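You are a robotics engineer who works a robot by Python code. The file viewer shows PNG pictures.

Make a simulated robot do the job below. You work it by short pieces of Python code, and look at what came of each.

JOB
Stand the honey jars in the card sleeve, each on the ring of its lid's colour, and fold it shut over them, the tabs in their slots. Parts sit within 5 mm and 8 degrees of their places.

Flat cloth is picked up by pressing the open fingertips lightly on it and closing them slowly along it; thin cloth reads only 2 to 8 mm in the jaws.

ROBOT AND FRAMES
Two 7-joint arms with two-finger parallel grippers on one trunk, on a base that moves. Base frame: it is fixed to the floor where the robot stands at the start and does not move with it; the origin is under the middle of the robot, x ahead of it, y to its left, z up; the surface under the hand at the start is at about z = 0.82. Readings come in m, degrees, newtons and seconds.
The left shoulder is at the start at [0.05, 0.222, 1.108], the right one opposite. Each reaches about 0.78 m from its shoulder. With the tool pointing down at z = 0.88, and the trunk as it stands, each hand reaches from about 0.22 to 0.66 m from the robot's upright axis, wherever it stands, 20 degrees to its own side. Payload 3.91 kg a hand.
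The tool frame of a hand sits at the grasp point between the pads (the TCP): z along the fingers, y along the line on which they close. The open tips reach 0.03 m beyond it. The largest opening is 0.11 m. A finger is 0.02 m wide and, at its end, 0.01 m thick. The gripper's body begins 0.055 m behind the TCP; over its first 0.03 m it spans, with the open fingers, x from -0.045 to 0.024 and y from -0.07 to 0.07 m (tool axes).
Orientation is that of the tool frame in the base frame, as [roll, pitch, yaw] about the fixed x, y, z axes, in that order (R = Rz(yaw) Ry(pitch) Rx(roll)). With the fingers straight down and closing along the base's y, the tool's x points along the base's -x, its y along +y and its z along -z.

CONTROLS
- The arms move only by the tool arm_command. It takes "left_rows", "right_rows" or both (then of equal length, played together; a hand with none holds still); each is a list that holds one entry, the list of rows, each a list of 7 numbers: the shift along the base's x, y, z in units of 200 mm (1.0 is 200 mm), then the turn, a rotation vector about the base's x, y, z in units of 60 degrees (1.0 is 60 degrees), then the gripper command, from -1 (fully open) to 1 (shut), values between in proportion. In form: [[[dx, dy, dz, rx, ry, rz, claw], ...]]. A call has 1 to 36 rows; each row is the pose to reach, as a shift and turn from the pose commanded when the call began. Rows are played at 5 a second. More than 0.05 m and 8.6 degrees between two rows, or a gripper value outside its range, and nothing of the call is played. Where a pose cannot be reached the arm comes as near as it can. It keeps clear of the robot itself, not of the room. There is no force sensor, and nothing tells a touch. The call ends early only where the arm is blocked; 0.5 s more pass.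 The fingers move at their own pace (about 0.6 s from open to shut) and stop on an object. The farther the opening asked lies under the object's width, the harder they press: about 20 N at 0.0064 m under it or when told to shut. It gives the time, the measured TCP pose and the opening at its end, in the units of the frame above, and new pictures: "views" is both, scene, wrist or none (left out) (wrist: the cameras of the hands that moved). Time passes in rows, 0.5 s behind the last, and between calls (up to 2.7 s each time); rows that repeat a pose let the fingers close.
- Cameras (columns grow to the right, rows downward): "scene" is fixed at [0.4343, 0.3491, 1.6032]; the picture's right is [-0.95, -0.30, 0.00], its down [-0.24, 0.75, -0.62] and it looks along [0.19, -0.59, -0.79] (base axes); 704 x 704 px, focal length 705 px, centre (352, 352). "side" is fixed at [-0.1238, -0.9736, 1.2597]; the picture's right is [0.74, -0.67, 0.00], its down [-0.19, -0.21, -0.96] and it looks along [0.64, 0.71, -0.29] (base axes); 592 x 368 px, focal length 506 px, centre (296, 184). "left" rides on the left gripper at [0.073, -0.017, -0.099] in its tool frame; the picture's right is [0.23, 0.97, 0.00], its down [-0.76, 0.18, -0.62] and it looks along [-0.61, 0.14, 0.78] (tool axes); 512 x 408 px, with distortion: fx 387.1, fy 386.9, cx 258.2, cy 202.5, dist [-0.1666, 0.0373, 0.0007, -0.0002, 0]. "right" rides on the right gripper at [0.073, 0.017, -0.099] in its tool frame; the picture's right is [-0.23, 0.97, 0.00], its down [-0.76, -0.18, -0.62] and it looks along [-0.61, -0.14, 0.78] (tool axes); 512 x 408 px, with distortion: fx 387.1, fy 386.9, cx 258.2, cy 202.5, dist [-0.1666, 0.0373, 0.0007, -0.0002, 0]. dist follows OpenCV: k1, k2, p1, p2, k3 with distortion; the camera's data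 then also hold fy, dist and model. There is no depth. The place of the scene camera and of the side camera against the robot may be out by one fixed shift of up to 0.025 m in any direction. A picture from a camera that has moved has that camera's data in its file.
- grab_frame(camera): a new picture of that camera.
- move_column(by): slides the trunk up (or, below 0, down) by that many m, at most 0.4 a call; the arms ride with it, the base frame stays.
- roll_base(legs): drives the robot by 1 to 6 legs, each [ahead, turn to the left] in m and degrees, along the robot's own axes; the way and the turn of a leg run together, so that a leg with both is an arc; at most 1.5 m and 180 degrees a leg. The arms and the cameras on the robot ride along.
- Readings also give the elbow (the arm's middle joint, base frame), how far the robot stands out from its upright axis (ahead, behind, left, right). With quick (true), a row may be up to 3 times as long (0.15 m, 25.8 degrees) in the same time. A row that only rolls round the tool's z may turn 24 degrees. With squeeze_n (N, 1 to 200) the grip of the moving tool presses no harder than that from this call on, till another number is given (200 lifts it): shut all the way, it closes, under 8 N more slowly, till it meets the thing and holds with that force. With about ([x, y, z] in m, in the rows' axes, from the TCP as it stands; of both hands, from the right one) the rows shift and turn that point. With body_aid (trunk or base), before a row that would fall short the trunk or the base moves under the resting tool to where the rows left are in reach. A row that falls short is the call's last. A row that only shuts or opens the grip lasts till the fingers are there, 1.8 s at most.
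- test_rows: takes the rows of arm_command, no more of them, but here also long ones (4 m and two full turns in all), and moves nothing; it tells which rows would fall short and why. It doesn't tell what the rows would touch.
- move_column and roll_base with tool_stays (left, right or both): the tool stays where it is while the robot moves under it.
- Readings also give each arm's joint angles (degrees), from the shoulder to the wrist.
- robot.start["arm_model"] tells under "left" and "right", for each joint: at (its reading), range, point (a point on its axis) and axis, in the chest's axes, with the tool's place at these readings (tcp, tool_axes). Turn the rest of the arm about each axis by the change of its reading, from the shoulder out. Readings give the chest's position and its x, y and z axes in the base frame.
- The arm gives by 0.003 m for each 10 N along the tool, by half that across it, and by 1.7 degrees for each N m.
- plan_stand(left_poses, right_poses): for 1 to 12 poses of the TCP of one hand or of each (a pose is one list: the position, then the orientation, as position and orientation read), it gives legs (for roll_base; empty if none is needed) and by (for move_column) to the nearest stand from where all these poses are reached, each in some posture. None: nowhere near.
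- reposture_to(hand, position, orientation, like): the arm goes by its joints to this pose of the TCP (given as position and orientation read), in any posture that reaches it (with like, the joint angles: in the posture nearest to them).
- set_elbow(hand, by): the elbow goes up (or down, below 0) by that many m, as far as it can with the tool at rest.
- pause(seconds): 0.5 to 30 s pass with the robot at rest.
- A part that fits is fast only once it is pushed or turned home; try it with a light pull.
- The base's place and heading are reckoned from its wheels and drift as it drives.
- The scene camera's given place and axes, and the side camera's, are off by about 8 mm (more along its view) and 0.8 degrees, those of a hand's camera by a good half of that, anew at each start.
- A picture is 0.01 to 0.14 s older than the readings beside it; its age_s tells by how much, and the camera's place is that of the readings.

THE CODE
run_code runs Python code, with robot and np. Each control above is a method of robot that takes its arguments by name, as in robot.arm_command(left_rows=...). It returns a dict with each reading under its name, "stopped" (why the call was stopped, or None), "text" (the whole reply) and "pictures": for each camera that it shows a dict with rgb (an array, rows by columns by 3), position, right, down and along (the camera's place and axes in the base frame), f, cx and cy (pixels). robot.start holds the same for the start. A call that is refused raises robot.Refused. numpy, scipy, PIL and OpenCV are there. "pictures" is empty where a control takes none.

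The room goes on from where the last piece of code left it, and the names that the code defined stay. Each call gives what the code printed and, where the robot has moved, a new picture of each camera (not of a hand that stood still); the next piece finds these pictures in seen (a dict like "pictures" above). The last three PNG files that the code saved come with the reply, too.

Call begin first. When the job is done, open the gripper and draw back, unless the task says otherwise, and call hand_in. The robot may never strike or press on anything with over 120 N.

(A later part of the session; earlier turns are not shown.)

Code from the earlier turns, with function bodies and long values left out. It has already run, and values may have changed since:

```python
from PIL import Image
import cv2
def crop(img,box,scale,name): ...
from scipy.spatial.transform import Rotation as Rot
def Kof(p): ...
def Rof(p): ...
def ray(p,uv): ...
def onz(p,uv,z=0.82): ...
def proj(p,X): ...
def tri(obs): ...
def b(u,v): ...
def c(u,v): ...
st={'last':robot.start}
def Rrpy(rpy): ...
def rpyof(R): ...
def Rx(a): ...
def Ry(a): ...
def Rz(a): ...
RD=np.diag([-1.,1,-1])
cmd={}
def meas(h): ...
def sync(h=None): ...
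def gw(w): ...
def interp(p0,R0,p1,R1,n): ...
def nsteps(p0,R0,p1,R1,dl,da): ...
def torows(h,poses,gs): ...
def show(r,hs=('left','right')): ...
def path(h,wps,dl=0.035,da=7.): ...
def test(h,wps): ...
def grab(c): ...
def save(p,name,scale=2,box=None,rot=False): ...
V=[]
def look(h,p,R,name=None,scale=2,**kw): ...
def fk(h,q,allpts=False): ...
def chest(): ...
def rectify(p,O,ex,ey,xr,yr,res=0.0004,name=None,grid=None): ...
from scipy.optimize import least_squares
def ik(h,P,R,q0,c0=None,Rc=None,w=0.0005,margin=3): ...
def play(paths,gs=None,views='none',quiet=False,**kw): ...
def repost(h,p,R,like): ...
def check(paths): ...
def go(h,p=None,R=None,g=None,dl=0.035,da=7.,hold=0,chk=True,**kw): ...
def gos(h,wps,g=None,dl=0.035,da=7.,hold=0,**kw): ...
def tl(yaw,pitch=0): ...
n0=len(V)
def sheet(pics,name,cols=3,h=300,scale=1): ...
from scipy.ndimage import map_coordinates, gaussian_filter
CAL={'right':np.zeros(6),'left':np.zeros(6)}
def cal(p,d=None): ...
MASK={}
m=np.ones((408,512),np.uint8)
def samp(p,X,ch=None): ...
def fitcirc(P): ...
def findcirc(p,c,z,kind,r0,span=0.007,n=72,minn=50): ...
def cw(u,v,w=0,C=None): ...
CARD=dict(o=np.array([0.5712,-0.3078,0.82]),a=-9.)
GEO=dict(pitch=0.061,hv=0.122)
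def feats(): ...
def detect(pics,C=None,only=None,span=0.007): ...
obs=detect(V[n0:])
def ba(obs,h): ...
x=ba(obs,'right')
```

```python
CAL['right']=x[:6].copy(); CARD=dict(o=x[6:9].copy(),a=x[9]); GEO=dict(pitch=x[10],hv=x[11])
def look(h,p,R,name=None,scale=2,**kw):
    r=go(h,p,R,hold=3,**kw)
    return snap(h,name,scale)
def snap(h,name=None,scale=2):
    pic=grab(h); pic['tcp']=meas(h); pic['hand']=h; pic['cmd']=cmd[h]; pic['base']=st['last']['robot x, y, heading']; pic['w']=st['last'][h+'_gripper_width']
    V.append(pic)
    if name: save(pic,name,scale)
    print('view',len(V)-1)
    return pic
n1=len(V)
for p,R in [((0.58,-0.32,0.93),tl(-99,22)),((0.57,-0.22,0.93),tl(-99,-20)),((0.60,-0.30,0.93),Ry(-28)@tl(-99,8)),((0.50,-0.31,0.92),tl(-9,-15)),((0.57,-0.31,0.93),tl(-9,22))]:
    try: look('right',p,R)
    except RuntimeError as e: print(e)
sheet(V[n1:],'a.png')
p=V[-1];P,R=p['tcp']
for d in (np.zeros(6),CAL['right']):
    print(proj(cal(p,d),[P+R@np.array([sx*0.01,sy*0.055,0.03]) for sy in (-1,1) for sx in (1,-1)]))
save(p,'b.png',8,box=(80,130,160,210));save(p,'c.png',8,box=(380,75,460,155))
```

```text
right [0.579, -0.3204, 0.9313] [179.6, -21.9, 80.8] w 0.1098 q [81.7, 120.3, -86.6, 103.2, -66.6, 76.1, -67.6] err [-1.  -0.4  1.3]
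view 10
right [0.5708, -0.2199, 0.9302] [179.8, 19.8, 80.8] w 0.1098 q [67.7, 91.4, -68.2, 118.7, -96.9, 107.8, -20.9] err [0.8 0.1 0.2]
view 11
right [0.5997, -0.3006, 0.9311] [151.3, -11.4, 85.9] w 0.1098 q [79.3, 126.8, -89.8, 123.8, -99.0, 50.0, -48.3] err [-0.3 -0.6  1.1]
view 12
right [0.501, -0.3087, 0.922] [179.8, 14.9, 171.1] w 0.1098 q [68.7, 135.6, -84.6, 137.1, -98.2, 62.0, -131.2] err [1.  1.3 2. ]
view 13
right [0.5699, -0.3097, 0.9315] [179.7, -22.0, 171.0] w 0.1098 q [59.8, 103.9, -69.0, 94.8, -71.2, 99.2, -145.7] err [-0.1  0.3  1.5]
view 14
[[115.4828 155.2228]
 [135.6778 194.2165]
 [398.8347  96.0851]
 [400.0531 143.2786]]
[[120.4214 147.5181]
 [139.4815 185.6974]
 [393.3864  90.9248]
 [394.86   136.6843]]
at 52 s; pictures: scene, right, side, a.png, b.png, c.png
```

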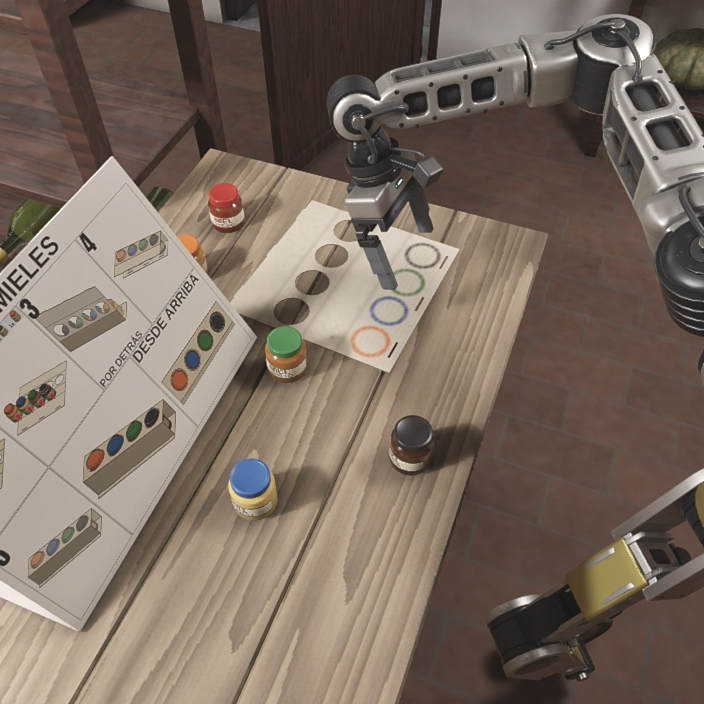

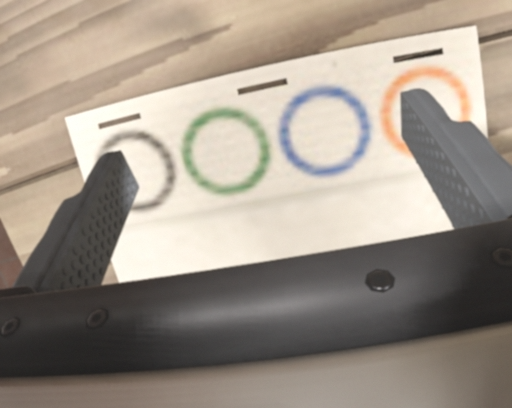

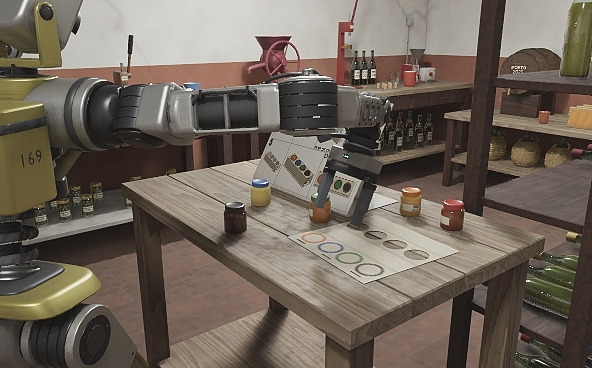

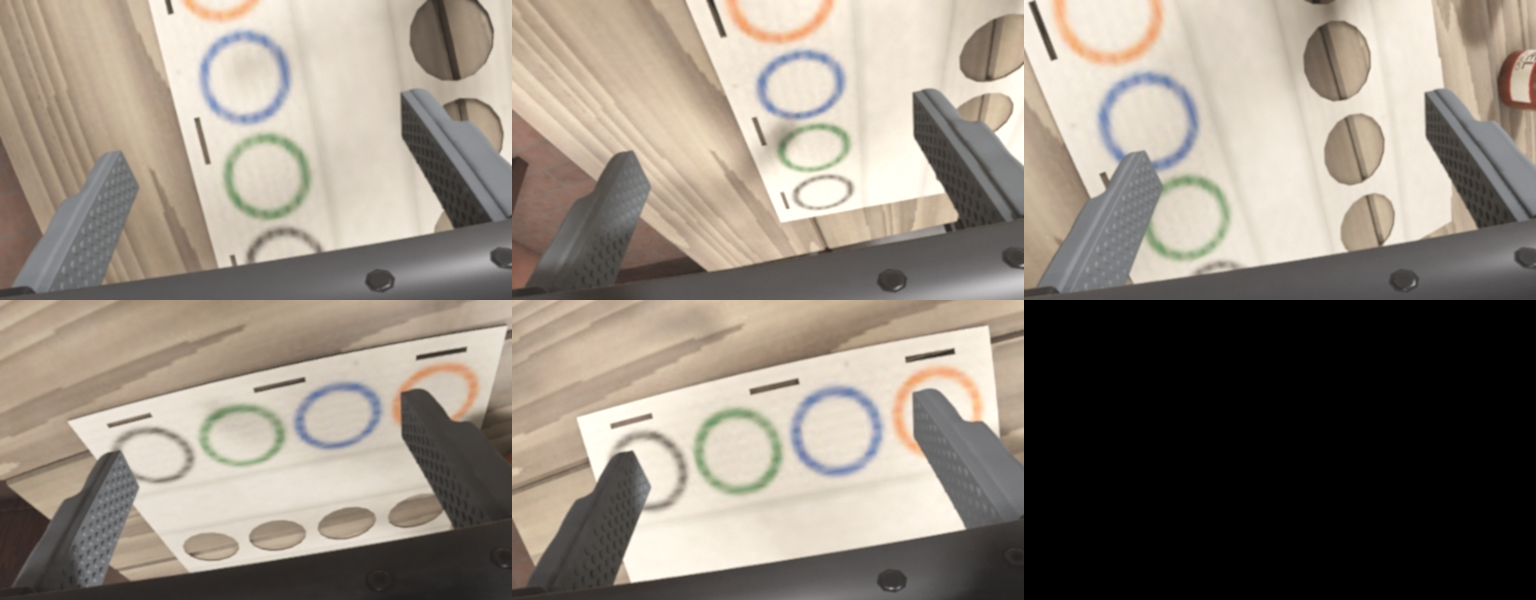

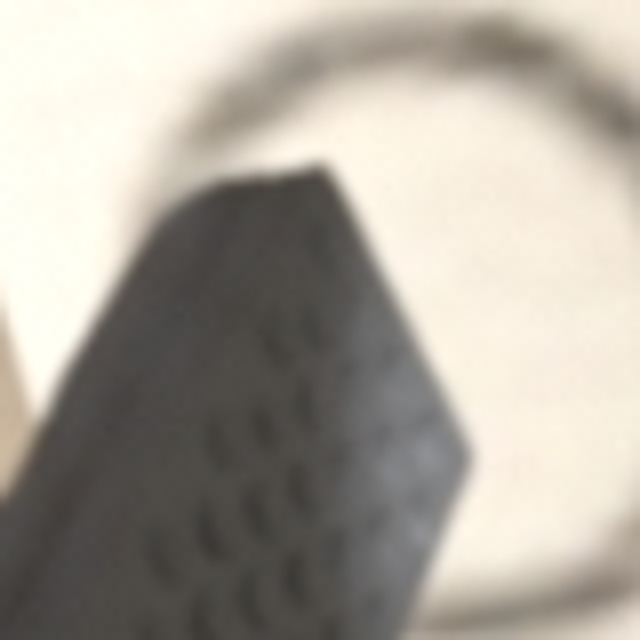

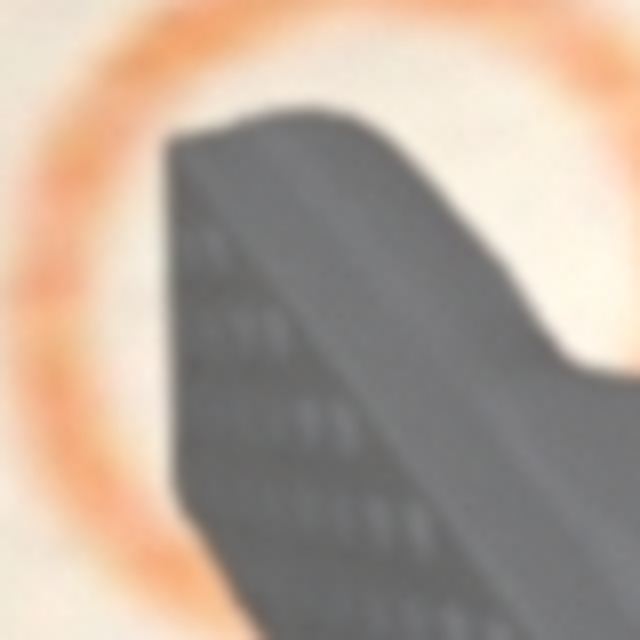

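```python
obs=detect(V[n0:]); print(len(obs))
x=ba(obs,'right')
TIPS={'right':np.array([(120.1,149.1),(138.7,186.8),(400.1,91.6),(401.3,136)])}
def ba(obs,h,fixgeo=False):
    pics=[];[pics.append(o[0]) for o in obs if not any(o[0] is q for q in pics)]
    idx=[[o[0] is q for q in pics].index(True) for o in obs]
    pt=dict(pics[0]); sg=1 if h=='right' else -1
    def f(x):
        C=dict(o=x[6:9],a=x[9]); r=[]
        for (p0,k,uv,_),i in zip(obs,idx):
            p=cal(cal(p0,x[:6]),x[16+6*i:22+6*i])
            X=cw((int(k[1])-1.5)*x[10],0 if k[0]=='r' else x[11],0 if k[0]=='r' else x[12],C)
            r+=list((proj(p,X)[0]-uv)/0.2)
        r+=list(x[:3]/0.005)+list(x[3:6]/0.009)
        if h in TIPS:
            P,R=pt['tcp']
            r+=list((proj(cal(pt,x[:6]),[P+R@np.array([sx*x[13],sy*x[14],x[15]]) for sy in (-1,1) for sx in (1,-1)])-TIPS[h]).ravel()/0.7)
        r+=[(x[13]-0.01)/0.0007,(x[14]-0.055)/0.0003,(x[15]-0.03)/0.002]
        for i in range(len(pics)): r+=list(x[16+6*i:19+6*i]/0.0004)+list(x[19+6*i:22+6*i]/0.0015)
        return np.array(r)
    x0=np.r_[CAL[h],CARD['o'],CARD['a'],GEO['pitch'],GEO['hv'],0,0.01,0.055,0.03,np.zeros(6*len(pics))]
    s_=least_squares(f,x0,x_scale='jac')
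    cov=np.linalg.inv(s_.jac.T@s_.jac)
    print('rms',np.sqrt((s_.fun[:2*len(obs)]**2).mean())*0.2, 'tips',s_.fun[2*len(obs)+6:2*len(obs)+14]*0.7)
    print(s_.x[:16]);print(np.sqrt(np.diag(cov))[:16]);print(s_.x[16:].reshape(-1,6)*1000)
    return s_.x
x=ba(obs,'right')
for p in V[n0:n0+4]:
    P,R=p['tcp']; print(R.T@(p['position']-P), rpyof(R.T@Rof(p)))
```

```text
48
rms 0.10050130887010528
[-0.0002  0.0028 -0.0048 -0.0012  0.0009 -0.0021  0.5714 -0.3086  0.8217 -8.7976  0.0618  0.124   0.0006]
[0.0008 0.0007 0.0013 0.0016 0.0032 0.0037 0.0003 0.0003 0.0008 0.2552 0.0003 0.0006 0.0003]
[[-0.0351 -0.2482 -0.4992  0.2625  0.1075  1.3035]
 [-0.0768  0.517  -0.4788 -1.7228 -1.0131 -0.3417]
 [ 0.1098  0.0683  0.3617 -0.1969  0.8107 -0.4704]
 [ 0.1713  0.038  -0.0167 -0.0379  0.3518 -0.1393]
 [ 0.3667 -0.2294  0.6185  0.6375  0.5678  0.6358]
 [ 0.1217 -0.4065 -0.1156  1.5748  0.218   0.3507]
 [-0.2203  0.3572  0.2878 -1.746  -0.4304 -0.997 ]
 [-0.2985 -0.4176 -0.0075  1.6082 -1.2104  0.0945]
 [-0.1643 -0.1008 -0.0205  0.4487 -0.7915 -0.1171]
 [ 0.374   0.2853 -0.1376 -0.441   1.5372 -0.4974]
 [-0.4154 -0.1348  0.0019  0.6241 -0.2886 -0.2697]
 [ 0.0648  0.2995 -0.0425 -1.0721  0.1836  0.345 ]]
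rms 0.10380014098545164 tips [-0.323  -0.038  -0.2115 -0.3736 -0.1239  0.0199 -0.4929  0.4264]
[-0.0008  0.0028 -0.0045 -0.0009  0.0021 -0.0028  0.5712 -0.3087  0.8216 -8.7252  0.0618  0.124   0.0006  0.0096  0.0551  0.0289]
[0.0003 0.0005 0.0008 0.0012 0.0017 0.0017 0.0002 0.0002 0.0006 0.1191 0.0002 0.0003 0.0002 0.0002 0.0002 0.0007]
[[ 0.0256 -0.325  -0.5339  0.4242  0.1265  1.2045]
 [-0.0224  0.4753 -0.5509 -1.3542 -0.7496 -0.3987]
 [ 0.2015 -0.0033  0.3339  0.0813  1.0604 -0.4916]
 [ 0.2184  0.0278 -0.0079  0.03    0.4017 -0.1706]
 [ 0.4448 -0.2326  0.686   0.4935  0.6815  0.5632]
 [ 0.2305 -0.371  -0.0891  1.285   0.498   0.4349]
 [-0.1367  0.4466  0.3226 -1.8307 -0.0565 -0.9853]
 [-0.216  -0.3595  0.0112  1.209  -0.7847  0.1088]
 [-0.0824 -0.0726  0.0056  0.3757 -0.6099  0.0656]
 [ 0.4352  0.3661 -0.1423 -0.539   1.529  -0.7295]
 [-0.3423 -0.2352 -0.0998  0.694  -0.2346 -0.1532]
 [ 0.1313  0.2568 -0.0571 -0.8009  0.3978  0.2601]]
[ 0.0727  0.0169 -0.0976] [-38.6894   0.0629 103.0185]
[ 0.073   0.0187 -0.0992] [-38.4466  -0.0124 103.1559]
[ 0.0736  0.0178 -0.0989] [-38.3549   0.0535 103.0764]
[ 0.0736  0.0162 -0.097 ] [-38.5309   0.1047 103.0892]
at 52 s; pictures: none, as the robot has not moved
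```

```python
CAL['right']=x[:6].copy(); CARD=dict(o=x[6:9].copy(),a=x[9]); GEO=dict(pitch=x[10],hv=x[11])
rel=np.array([np.r_[p['cmd'][1].T@(p['position']-p['cmd'][0]),rpyof(p['cmd'][1].T@Rof(p))] for p in V[n0:]])
rel2=np.array([np.r_[p['tcp'][1].T@(p['position']-p['tcp'][0]),rpyof(p['tcp'][1].T@Rof(p))] for p in V[n0:]])
print(rel);print(rel2);print(rel.mean(0),rel.std(0));print(rel2.mean(0),rel2.std(0))
r=robot.pause(seconds=1); st['last']=r; show(r,['right']); print(r['chest position'])
r=robot.grab_frame(camera='right'); print(r['text'])
```

```text
[[  0.0736   0.0164  -0.0969 -38.4946   0.0178 103.0187]
 [  0.0727   0.0189  -0.0995 -38.4238   0.085  103.1559]
 [  0.0727   0.0166  -0.1028 -38.4771   0.4112 103.1733]
 [  0.0764   0.0188  -0.1004 -38.6971   0.2729 103.3874]
 [  0.0755   0.0172  -0.1011 -38.4688  -0.0864 103.3951]
 [  0.0716   0.0175  -0.1005 -38.4102  -0.0137 103.2149]
 [  0.0755   0.0158  -0.0985 -38.5156   0.0148 103.1476]
 [  0.0744   0.0155  -0.1013 -38.4786   0.3973 103.2428]
 [  0.0743   0.0181  -0.0999 -38.3751  -0.0283 103.3429]
 [  0.0733   0.0159  -0.0994 -38.1477   0.3957 103.134 ]
 [  0.0723   0.0191  -0.1009 -38.4983   0.1749 103.1371]
 [  0.0742   0.0178  -0.1002 -38.4234   0.2362 103.1189]]
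[[  0.0727   0.0169  -0.0976 -38.6894   0.0629 103.0185]
 [  0.073    0.0187  -0.0992 -38.4466  -0.0124 103.1559]
 [  0.0736   0.0178  -0.0989 -38.3549   0.0535 103.0764]
 [  0.0736   0.0162  -0.097  -38.5309   0.1047 103.0892]
 [  0.0743   0.0176  -0.1    -38.6407   0.0566 103.1953]
 [  0.0749   0.0167  -0.0987 -38.605    0.0313 103.0149]
 [  0.0758   0.0166  -0.0973 -38.5924   0.1263 103.048 ]
 [  0.0743   0.0171  -0.0999 -38.4886  -0.0879 103.0577]
 [  0.0746   0.0173  -0.0994 -38.5997  -0.1109 103.1547]
 [  0.0739   0.0164  -0.0979 -38.3916  -0.0267 103.1431]
 [  0.0738   0.0182  -0.0989 -38.6474  -0.0221 103.2334]
 [  0.0735   0.0181  -0.0988 -38.4915  -0.056  103.1188]]
[  0.0739   0.0173  -0.1001 -38.4508   0.1565 103.2057] [0.0014 0.0012 0.0014 0.1196 0.1748 0.1112]
[  0.074    0.0173  -0.0986 -38.5399   0.0099 103.1088] [0.0008 0.0007 0.0009 0.1019 0.0715 0.0667]
right [0.5698, -0.3099, 0.9316] [179.7, -21.9, 171.0] w 0.1098 q [59.8, 104.0, -69.0, 94.9, -71.2, 99.1, -145.7] err [-0.2  0.1  1.6]
[0.0833, 0.0011, 1.1179]
taken
at 53 s; pictures: scene, side
```

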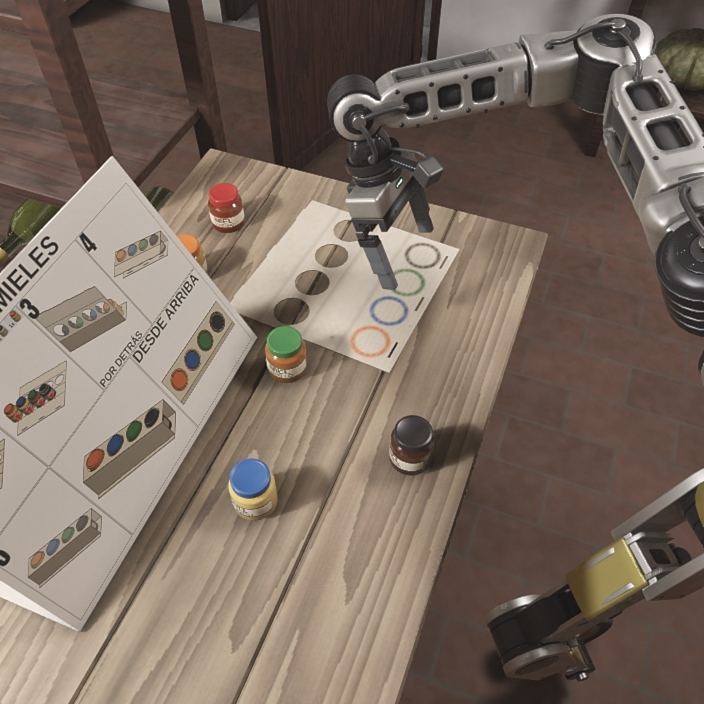

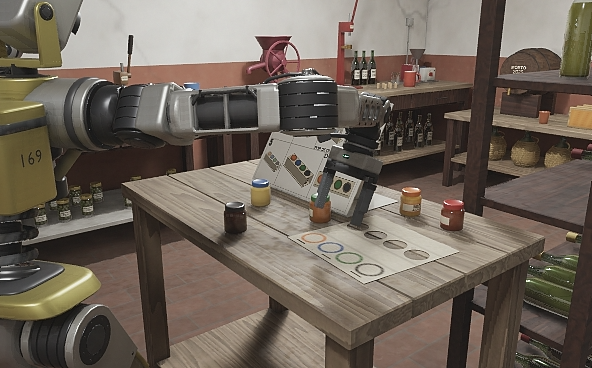

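```python
n2=len(V)
go('right',(0.55,-0.25,0.98),tl(-9,0))
look('right',(0.475,-0.08,0.96),tl(0,0))
look('right',(0.49,-0.04,0.96),tl(-90,0))
look('right',(0.60,0.025,0.96),tl(0,0))
look('right',(0.63,-0.15,0.96),tl(0,0))
look('right',(0.665,-0.13,0.96),tl(-70,0))
sheet(V[n2:],'a.png')
```

```text
right [0.5505, -0.2504, 0.9827] [180.0, -0.1, 171.0] w 0.1098 q [65.5, 112.4, -60.8, 121.0, -78.9, 90.8, -126.5] err [ 0.5 -0.4  2.7]
right [0.4756, -0.0797, 0.9609] [179.8, -0.1, 179.6] w 0.1098 q [65.2, 80.4, -55.0, 139.0, -84.7, 99.6, -88.3] err [0.6 0.3 0.9]
view 15
right [0.4892, -0.0387, 0.9619] [-179.9, 0.0, 90.0] w 0.1098 q [67.4, 69.3, -57.1, 132.7, -87.9, 103.8, 5.0] err [-0.8  1.3  1.9]
view 16
right [0.5995, 0.0255, 0.9607] [179.8, 0.3, -179.9] w 0.1098 q [76.1, 54.0, -65.4, 102.5, -95.4, 104.4, -100.5] err [-0.5  0.5  0.7]
view 17
right [0.6308, -0.1485, 0.9596] [179.8, 0.3, 180.0] w 0.1098 q [69.2, 83.2, -61.5, 105.6, -90.2, 98.0, -124.7] err [ 0.8  1.5 -0.4]
view 18
right [0.6653, -0.1292, 0.9612] [-179.9, -0.1, 110.0] w 0.1098 q [69.6, 75.0, -59.2, 96.2, -93.9, 101.5, -57.1] err [0.3 0.8 1.2]
view 19
at 67 s; pictures: scene, right, side, a.png
```

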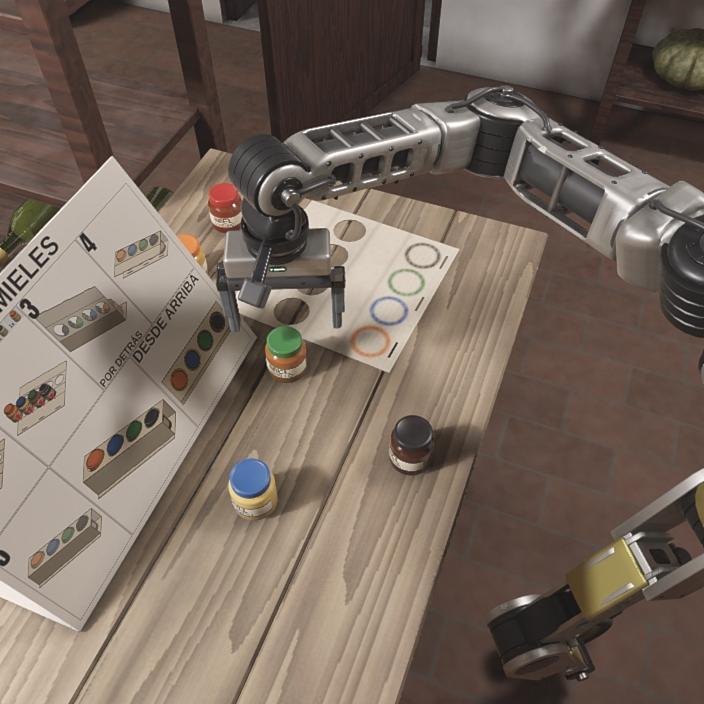

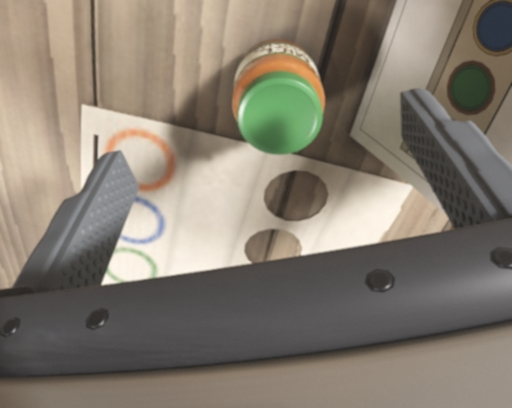

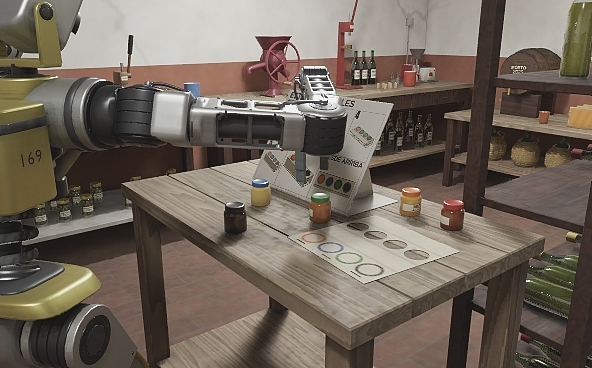

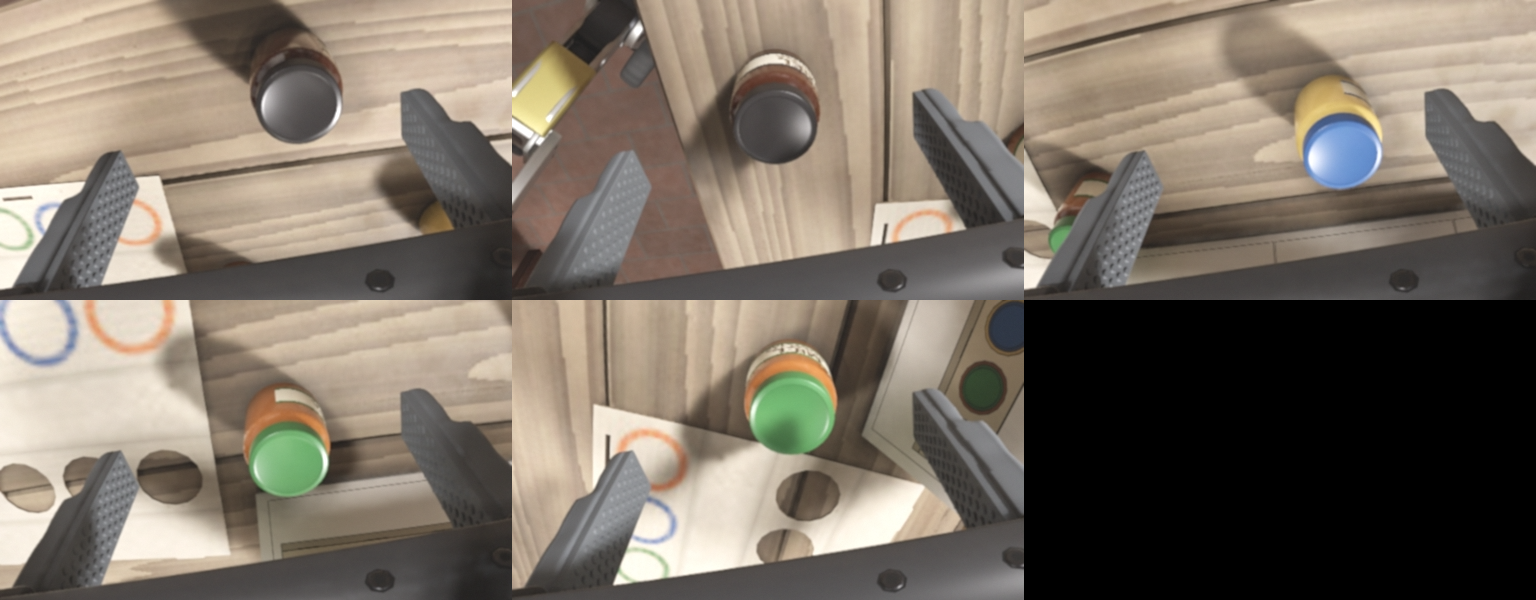

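```python
print(tri([(cal(V[15]),(298,105)),(cal(V[16]),(263,127))]))
print(tri([(cal(V[18]),(289,161)),(cal(V[19]),(280,118))]))
def circ(c,r,z,n=60,R=None):
    a=np.arange(n+1)*2*np.pi/n
    return np.c_[c[0]+r*np.cos(a),c[1]+r*np.sin(a),np.full(n+1,z)]
def overlay(p,curves,box=None,scale=4,col=(255,0,255),dots=True):
    H,W=p['rgb'].shape[:2]
    box=box or (0,0,W,H)
    im=np.array(Image.fromarray(p['rgb']).crop(box).resize((int((box[2]-box[0])*scale),int((box[3]-box[1])*scale)),Image.BICUBIC))
    for cu in curves:
        uv=(proj(p,cu)+0.5-np.array(box[:2]))*scale-0.5
        uv=np.clip(uv,-5000,5000)
        if dots:
            for q in uv: cv2.circle(im,(int(round(q[0])),int(round(q[1]))),1,col,-1)
        else: cv2.polylines(im,[uv.round().astype(np.int32)],False,col,1,cv2.LINE_AA)
    return im
def around(p,X,half=70):
    u,v=proj(p,X)[0].round().astype(int); return (u-half,v-half,u+half,v+half)
def jarcurves(c,H=0.0665,rl=0.0218,rb=0.026):
    return [circ(c,rl,0.82+H-0.001),circ(c,rl,0.82+H-0.011),circ(c,rb,0.82+0.046),circ(c,rb,0.82+0.004)]
JAR={'black':tri([(cal(V[15]),(298,105)),(cal(V[16]),(263,127))])[0],'green':tri([(cal(V[18]),(289,161)),(cal(V[19]),(280,118))])[0]}
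JAR['blue']=onz(cal(V[17]),(319,155),JAR['green'][2]);print(JAR)
ims=[overlay(cal(V[i]),jarcurves(JAR[k],JAR['green'][2]-0.82),around(cal(V[i]),np.r_[JAR[k][:2],0.87]),3.6) for i,k in [(15,'black'),(16,'black'),(17,'blue'),(18,'green'),(19,'green'),(19,'green')]]
Image.fromarray(np.vstack([np.hstack(ims[:3]),np.hstack(ims[3:])])).save('a.png')
```

```text
(array([ 0.4871, -0.0603,  0.8792]), [0.0006181238727822734, 0.0006181238727821752])
(array([ 0.6776, -0.1415,  0.8772]), [0.0010236394990123829, 0.0010236394990123933])
{'black': array([ 0.4871, -0.0603,  0.8792]), 'green': array([ 0.6776, -0.1415,  0.8772]), 'blue': array([0.6461, 0.051 , 0.8772])}
at 67 s; pictures: a.png
```

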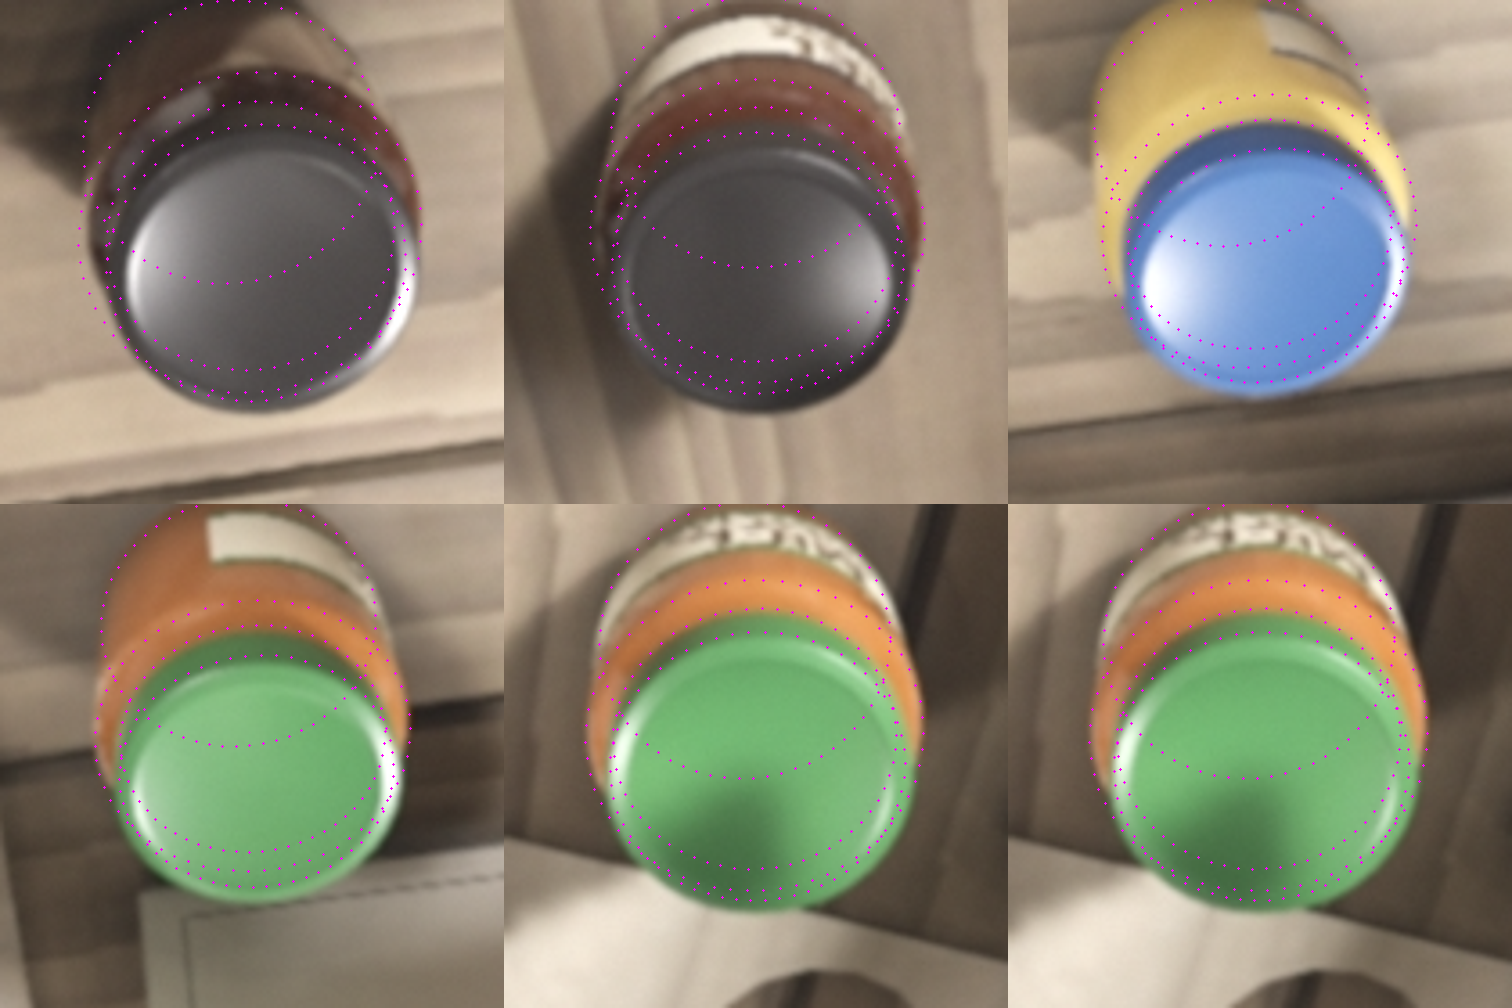

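```python
def edgefind(p,uv,nrm,half=4,step=0.25,sign=0):
    img=p['rgb'].astype(float);H,W=img.shape[:2]
    ts=np.arange(-half,half+1e-6,step)
    Q=uv[:,None,:]+nrm[:,None,:]*ts[None,:,None]
    v=np.stack([map_coordinates(img[:,:,k],[Q[...,1],Q[...,0]],order=1) for k in range(3)],-1)
    v=gaussian_filter(v,(0,0.6/step,0)); gr=np.gradient(v,axis=1)/step
    g=np.linalg.norm(gr,axis=2) if sign==0 else np.clip(sign*gr.mean(2),0,None)*1.7
    k=g.argmax(1); ok=(k>0)&(k<len(ts)-1)&(g.max(1)>6)
    ok&=(Q[...,0].min(1)>0)&(Q[...,0].max(1)<W-1)&(Q[...,1].min(1)>0)&(Q[...,1].max(1)<H-1)
    mk=p.get('mask',MASK.get(p.get('hand')))
    if mk is not None: ok&=mk[np.clip(uv[:,1].astype(int),0,H-1),np.clip(uv[:,0].astype(int),0,W-1)]>0
    kk=np.clip(k,1,len(ts)-2);i=np.arange(len(uv))
    a,b_,c_=g[i,kk-1],g[i,kk],g[i,kk+1]; d=0.5*(a-c_)/(a-2*b_+c_-1e-9)
    return uv+nrm*(ts[kk]+np.clip(d,-1,1)*step)[:,None],ok
JG=dict(H=0.0612,rl=0.0223,hl=0.0505,rb=0.0255)
def jarpts(p,c,G,z0,parts=('far','near')):
    d=np.array(c[:2])-p['position'][:2]; a0=np.arctan2(d[1],d[0]); out=[]
    def arc(lo,hi,r,z,n):
        a=a0+np.radians(np.linspace(lo,hi,n)); return np.c_[c[0]+r*np.cos(a),c[1]+r*np.sin(a),np.full(n,z0+z)],np.c_[-np.sin(a),np.cos(a),np.zeros(n)]
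    if 'far' in parts: out.append(arc(-70,70,G['rl'],G['H'],30))
    if 'near' in parts: out.append(arc(110,250,G['rl'],G['hl'],30))
    if 'base' in parts: out.append(arc(120,240,G['rb'],0.003,20))
    return np.vstack([o[0] for o in out]),np.vstack([o[1] for o in out])
def fitjars(items,J,free=(),z0=0.82,parts=('far','near'),halves=(5,3,2)):
    names=sorted({k for _,k in items}); G=dict(JG)
    x=np.r_[np.concatenate([J[k][:2] for k in names]),[G[f] for f in free]]
    def un(x):
        G=dict(JG);G.update(dict(zip(free,x[2*len(names):])));return {k:x[2*i:2*i+2] for i,k in enumerate(names)},G
    for half in halves:
        C,G=un(x);E=[]
        for p,k in items:
            X,T=jarpts(p,C[k],G,z0,parts);uv=proj(p,X);t=proj(p,X+T*1e-4)-uv;t/=np.linalg.norm(t,axis=1)[:,None];n=np.c_[t[:,1],-t[:,0]]
            e,ok=edgefind(p,uv,n,half);E.append((e,ok,n))
        def f(x):
            C,G=un(x)
            return np.concatenate([((proj(p,jarpts(p,C[k],G,z0,parts)[0])-e)*n).sum(1)[ok] for (p,k),(e,ok,n) in zip(items,E)])
        s_=least_squares(f,x,loss='soft_l1',f_scale=0.5,x_scale=0.001);x=s_.x
    print('n',len(s_.fun),'med res',np.median(np.abs(s_.fun)))
    return un(x)
items=[(cal(V[i]),k) for i,k in [(15,'black'),(16,'black'),(17,'blue'),(18,'green'),(19,'green')]]
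C_,G_=fitjars(items,JAR,free=('H','rl','hl'));print(C_,G_)
ims=[overlay(p,[jarpts(p,C_[k],G_,0.82,('far','near','base'))[0]],around(p,np.r_[C_[k][:2],0.86]),3.6) for p,k in items+items[-1:]]
Image.fromarray(np.vstack([np.hstack(ims[:3]),np.hstack(ims[3:])])).save('a.png')
```

```text
n 284 med res 0.22804140235040604
{'black': array([ 0.487 , -0.0616]), 'blue': array([0.6456, 0.0505]), 'green': array([ 0.6778, -0.1415])} {'H': np.float64(0.05950982623934405), 'rl': np.float64(0.02223334487291309), 'hl': np.float64(0.04858179836992268), 'rb': 0.0255}
at 67 s; pictures: a.png
```

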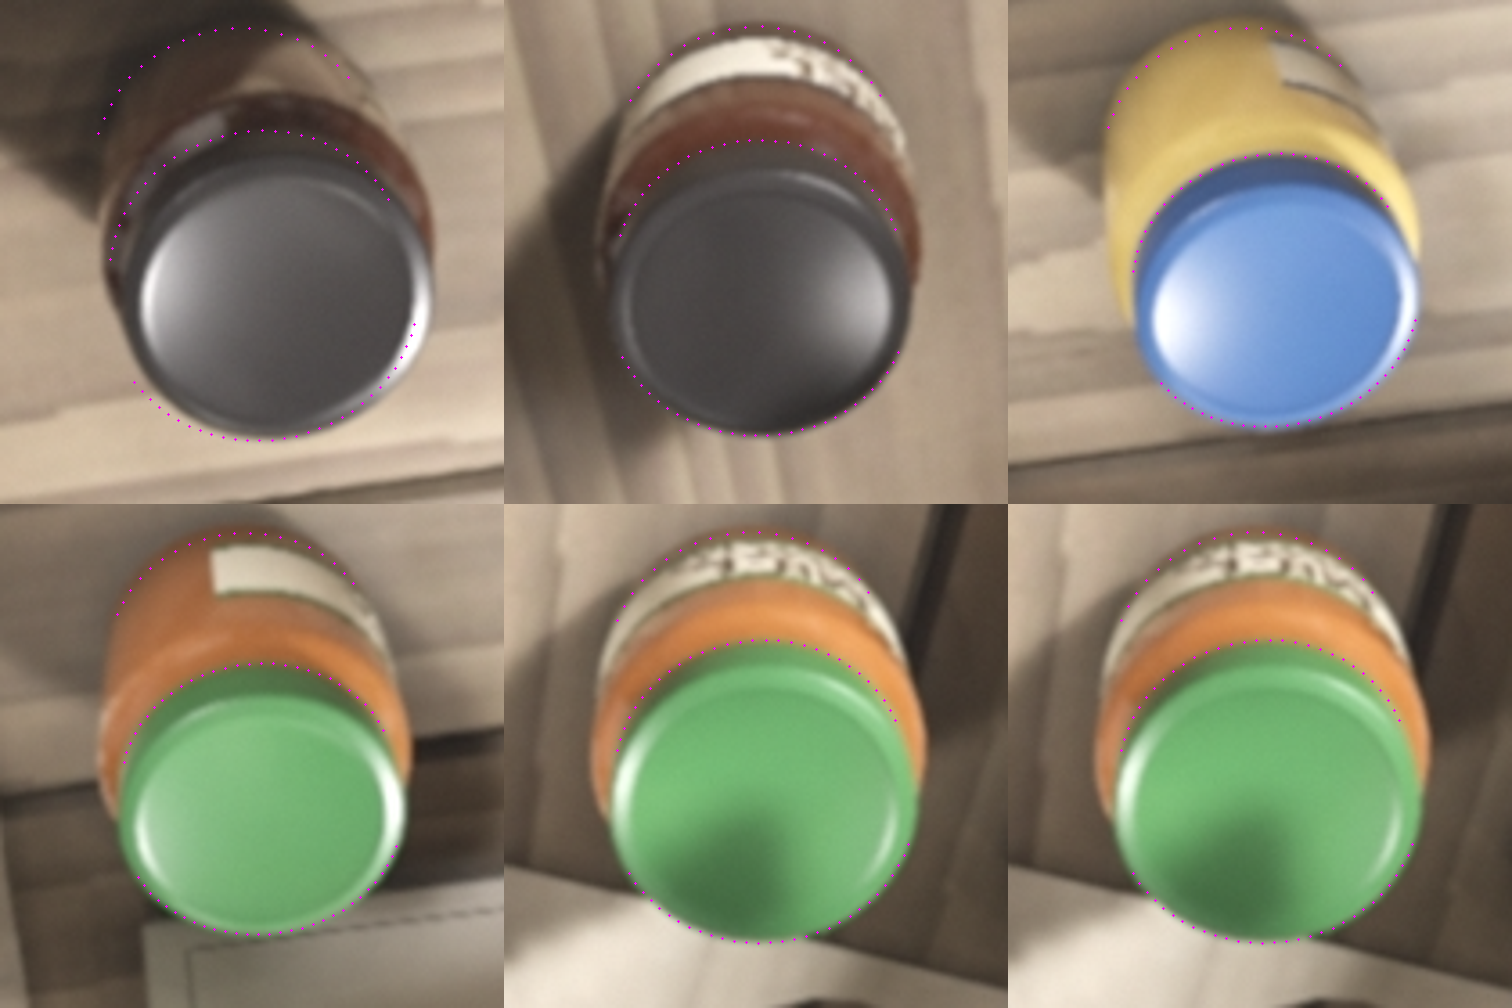

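```python
JG.update(G_); JAR['blue']=C_['blue'];JAR['green']=C_['green'];JAR['black']=np.array([0.487,-0.0605])
YW=-98.7
gos('right',[((0.56,-0.10,0.96),tl(YW)),((*JAR['black'],0.935),tl(YW))],g=gw(0.08))
go('right',(*JAR['black'],0.868),dl=0.015,hold=2)
p=snap('right','a.png')
```

```text
right [0.4844, -0.0607, 0.9351] [179.5, 0.1, 81.2] w 0.0799 q [71.1, 76.3, -66.9, 136.2, -90.0, 96.5, 11.3] err [-2.6 -0.2  0.1]
right [0.4847, -0.0603, 0.8693] [179.8, 0.1, 81.3] w 0.0799 q [61.8, 75.9, -72.9, 134.5, -102.1, 87.4, 10.1] err [-2.3  0.2  1.3]
view 20
at 71 s; pictures: scene, right, side, a.png
```

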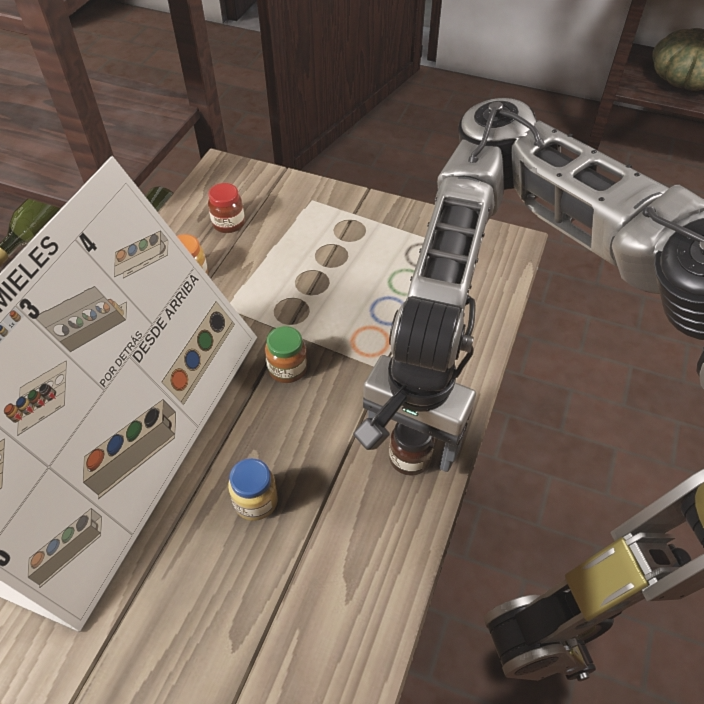

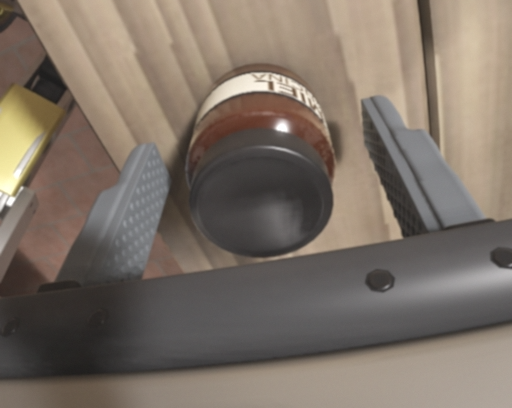

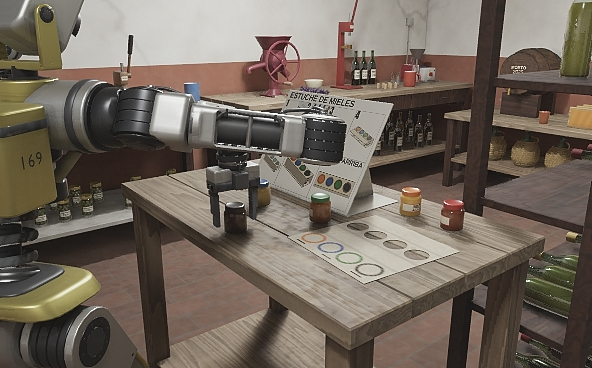

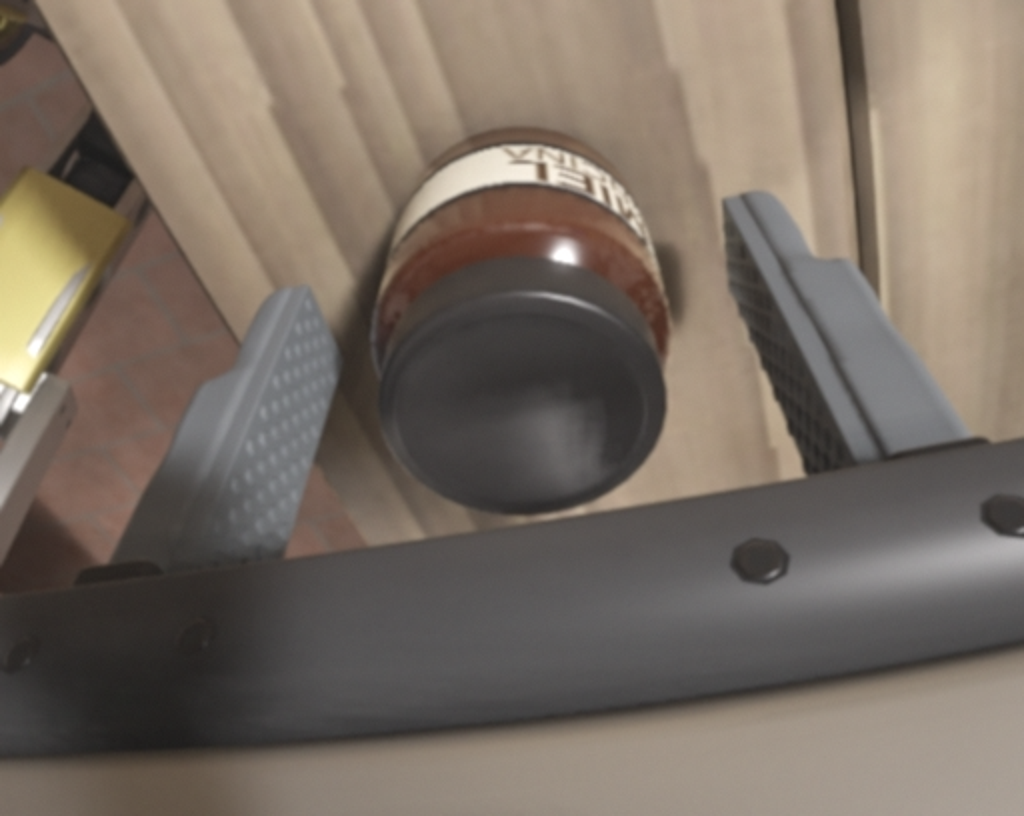

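```python
MOUNT={'right':(np.array([0.0738,0.0173,-0.0987]),Rrpy([-38.54,0.01,103.11]))}
def ptool(p):
    t,Rm=MOUNT[p['hand']]; R=Rof(p)@Rm.T
    u,_,vt=np.linalg.svd(R);R=u@vt
    return np.array(p['position'])-R@t,R
def nomask(p):
    q=cal(p); q['mask']=np.ones((408,512),np.uint8); cv2.fillPoly(q['mask'],[np.array([(0,290),(512,214),(512,408),(0,408)])],0); return q
def inhand(p,z0,c0=None,name=None,parts=('far','near')):
    P,R=ptool(p); q=nomask(p)
    C,_=fitjars([(q,'j')],{'j':P[:2] if c0 is None else c0},z0=z0,parts=parts,halves=(8,5,3,2))
    if name: Image.fromarray(overlay(q,[jarpts(q,C['j'],JG,z0,('far','near','base'))[0]],around(q,np.r_[C['j'],z0+0.04],115),4)).save(name)
    print('jar',C['j'],'tool',P,'offset mm (tool)',R.T@(np.r_[C['j'],z0+0.04]-P)*1000)
    return C['j'],P,R
c,P,R=inhand(V[-1],0.82,JAR['black'],'a.png')
go('right',cmd['right'][0]+np.r_[c-P[:2],0],hold=1)
r=go('right',g=1.,hold=2,squeeze_n=20)
p=snap('right'); c,P,R=inhand(p,0.82,c,'b.png'); dz=P[2]-0.82
ring=lambda k: cw((k-1.5)*GEO['pitch'],0)
go('right',cmd['right'][0]+[0,0,0.07],dl=0.02)
gos('right',[((0.53,-0.25,0.94),None),((*ring(0)[:2],0.94),None)])
go('right',(*ring(0)[:2],0.878),dl=0.015,hold=3)
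p=snap('right','c.png')
```

```text
n 41 med res 0.39851169855406604
jar [ 0.4871 -0.0608] tool [ 0.4867 -0.0602  0.8693] offset mm (tool) [-0.5349  0.385   9.2602]
right [0.4846, -0.0602, 0.8696] [179.8, 0.0, 81.3] w 0.0799 q [61.8, 76.0, -72.8, 134.5, -102.1, 87.4, 10.1] err [-2.7307  0.8943  1.6   ]
right [0.4848, -0.0603, 0.8696] [179.7, 0.0, 81.3] w 0.0503 q [61.8, 76.0, -72.8, 134.5, -102.2, 87.4, 10.1] err [-2.5307  0.7943  1.6   ]
view 21
n 42 med res 0.4440398439642532
jar [ 0.4867 -0.0607] tool [ 0.4868 -0.0601  0.8697] offset mm (tool) [-0.627  -0.1263  9.6832]
right [0.4867, -0.0599, 0.939] [179.9, 0.0, 81.4] w 0.0 q [70.1, 76.0, -64.9, 135.4, -89.2, 97.4, 10.7] err [-0.6307  1.1943  1.    ]
right [0.5562, -0.4021, 0.9407] [-180.0, -0.1, 81.4] w 0.0 q [69.0, 123.7, -79.3, 103.3, -80.2, 80.7, -67.9] err [-0.938 -1.803  0.7  ]
right [0.5563, -0.3996, 0.8792] [179.9, 0.0, 81.4] w 0.0 q [68.6, 120.9, -89.6, 103.0, -83.1, 70.1, -66.9] err [-0.838  0.697  1.2  ]
view 22
at 78 s; pictures: scene, right, side, a.png, b.png, c.png
```

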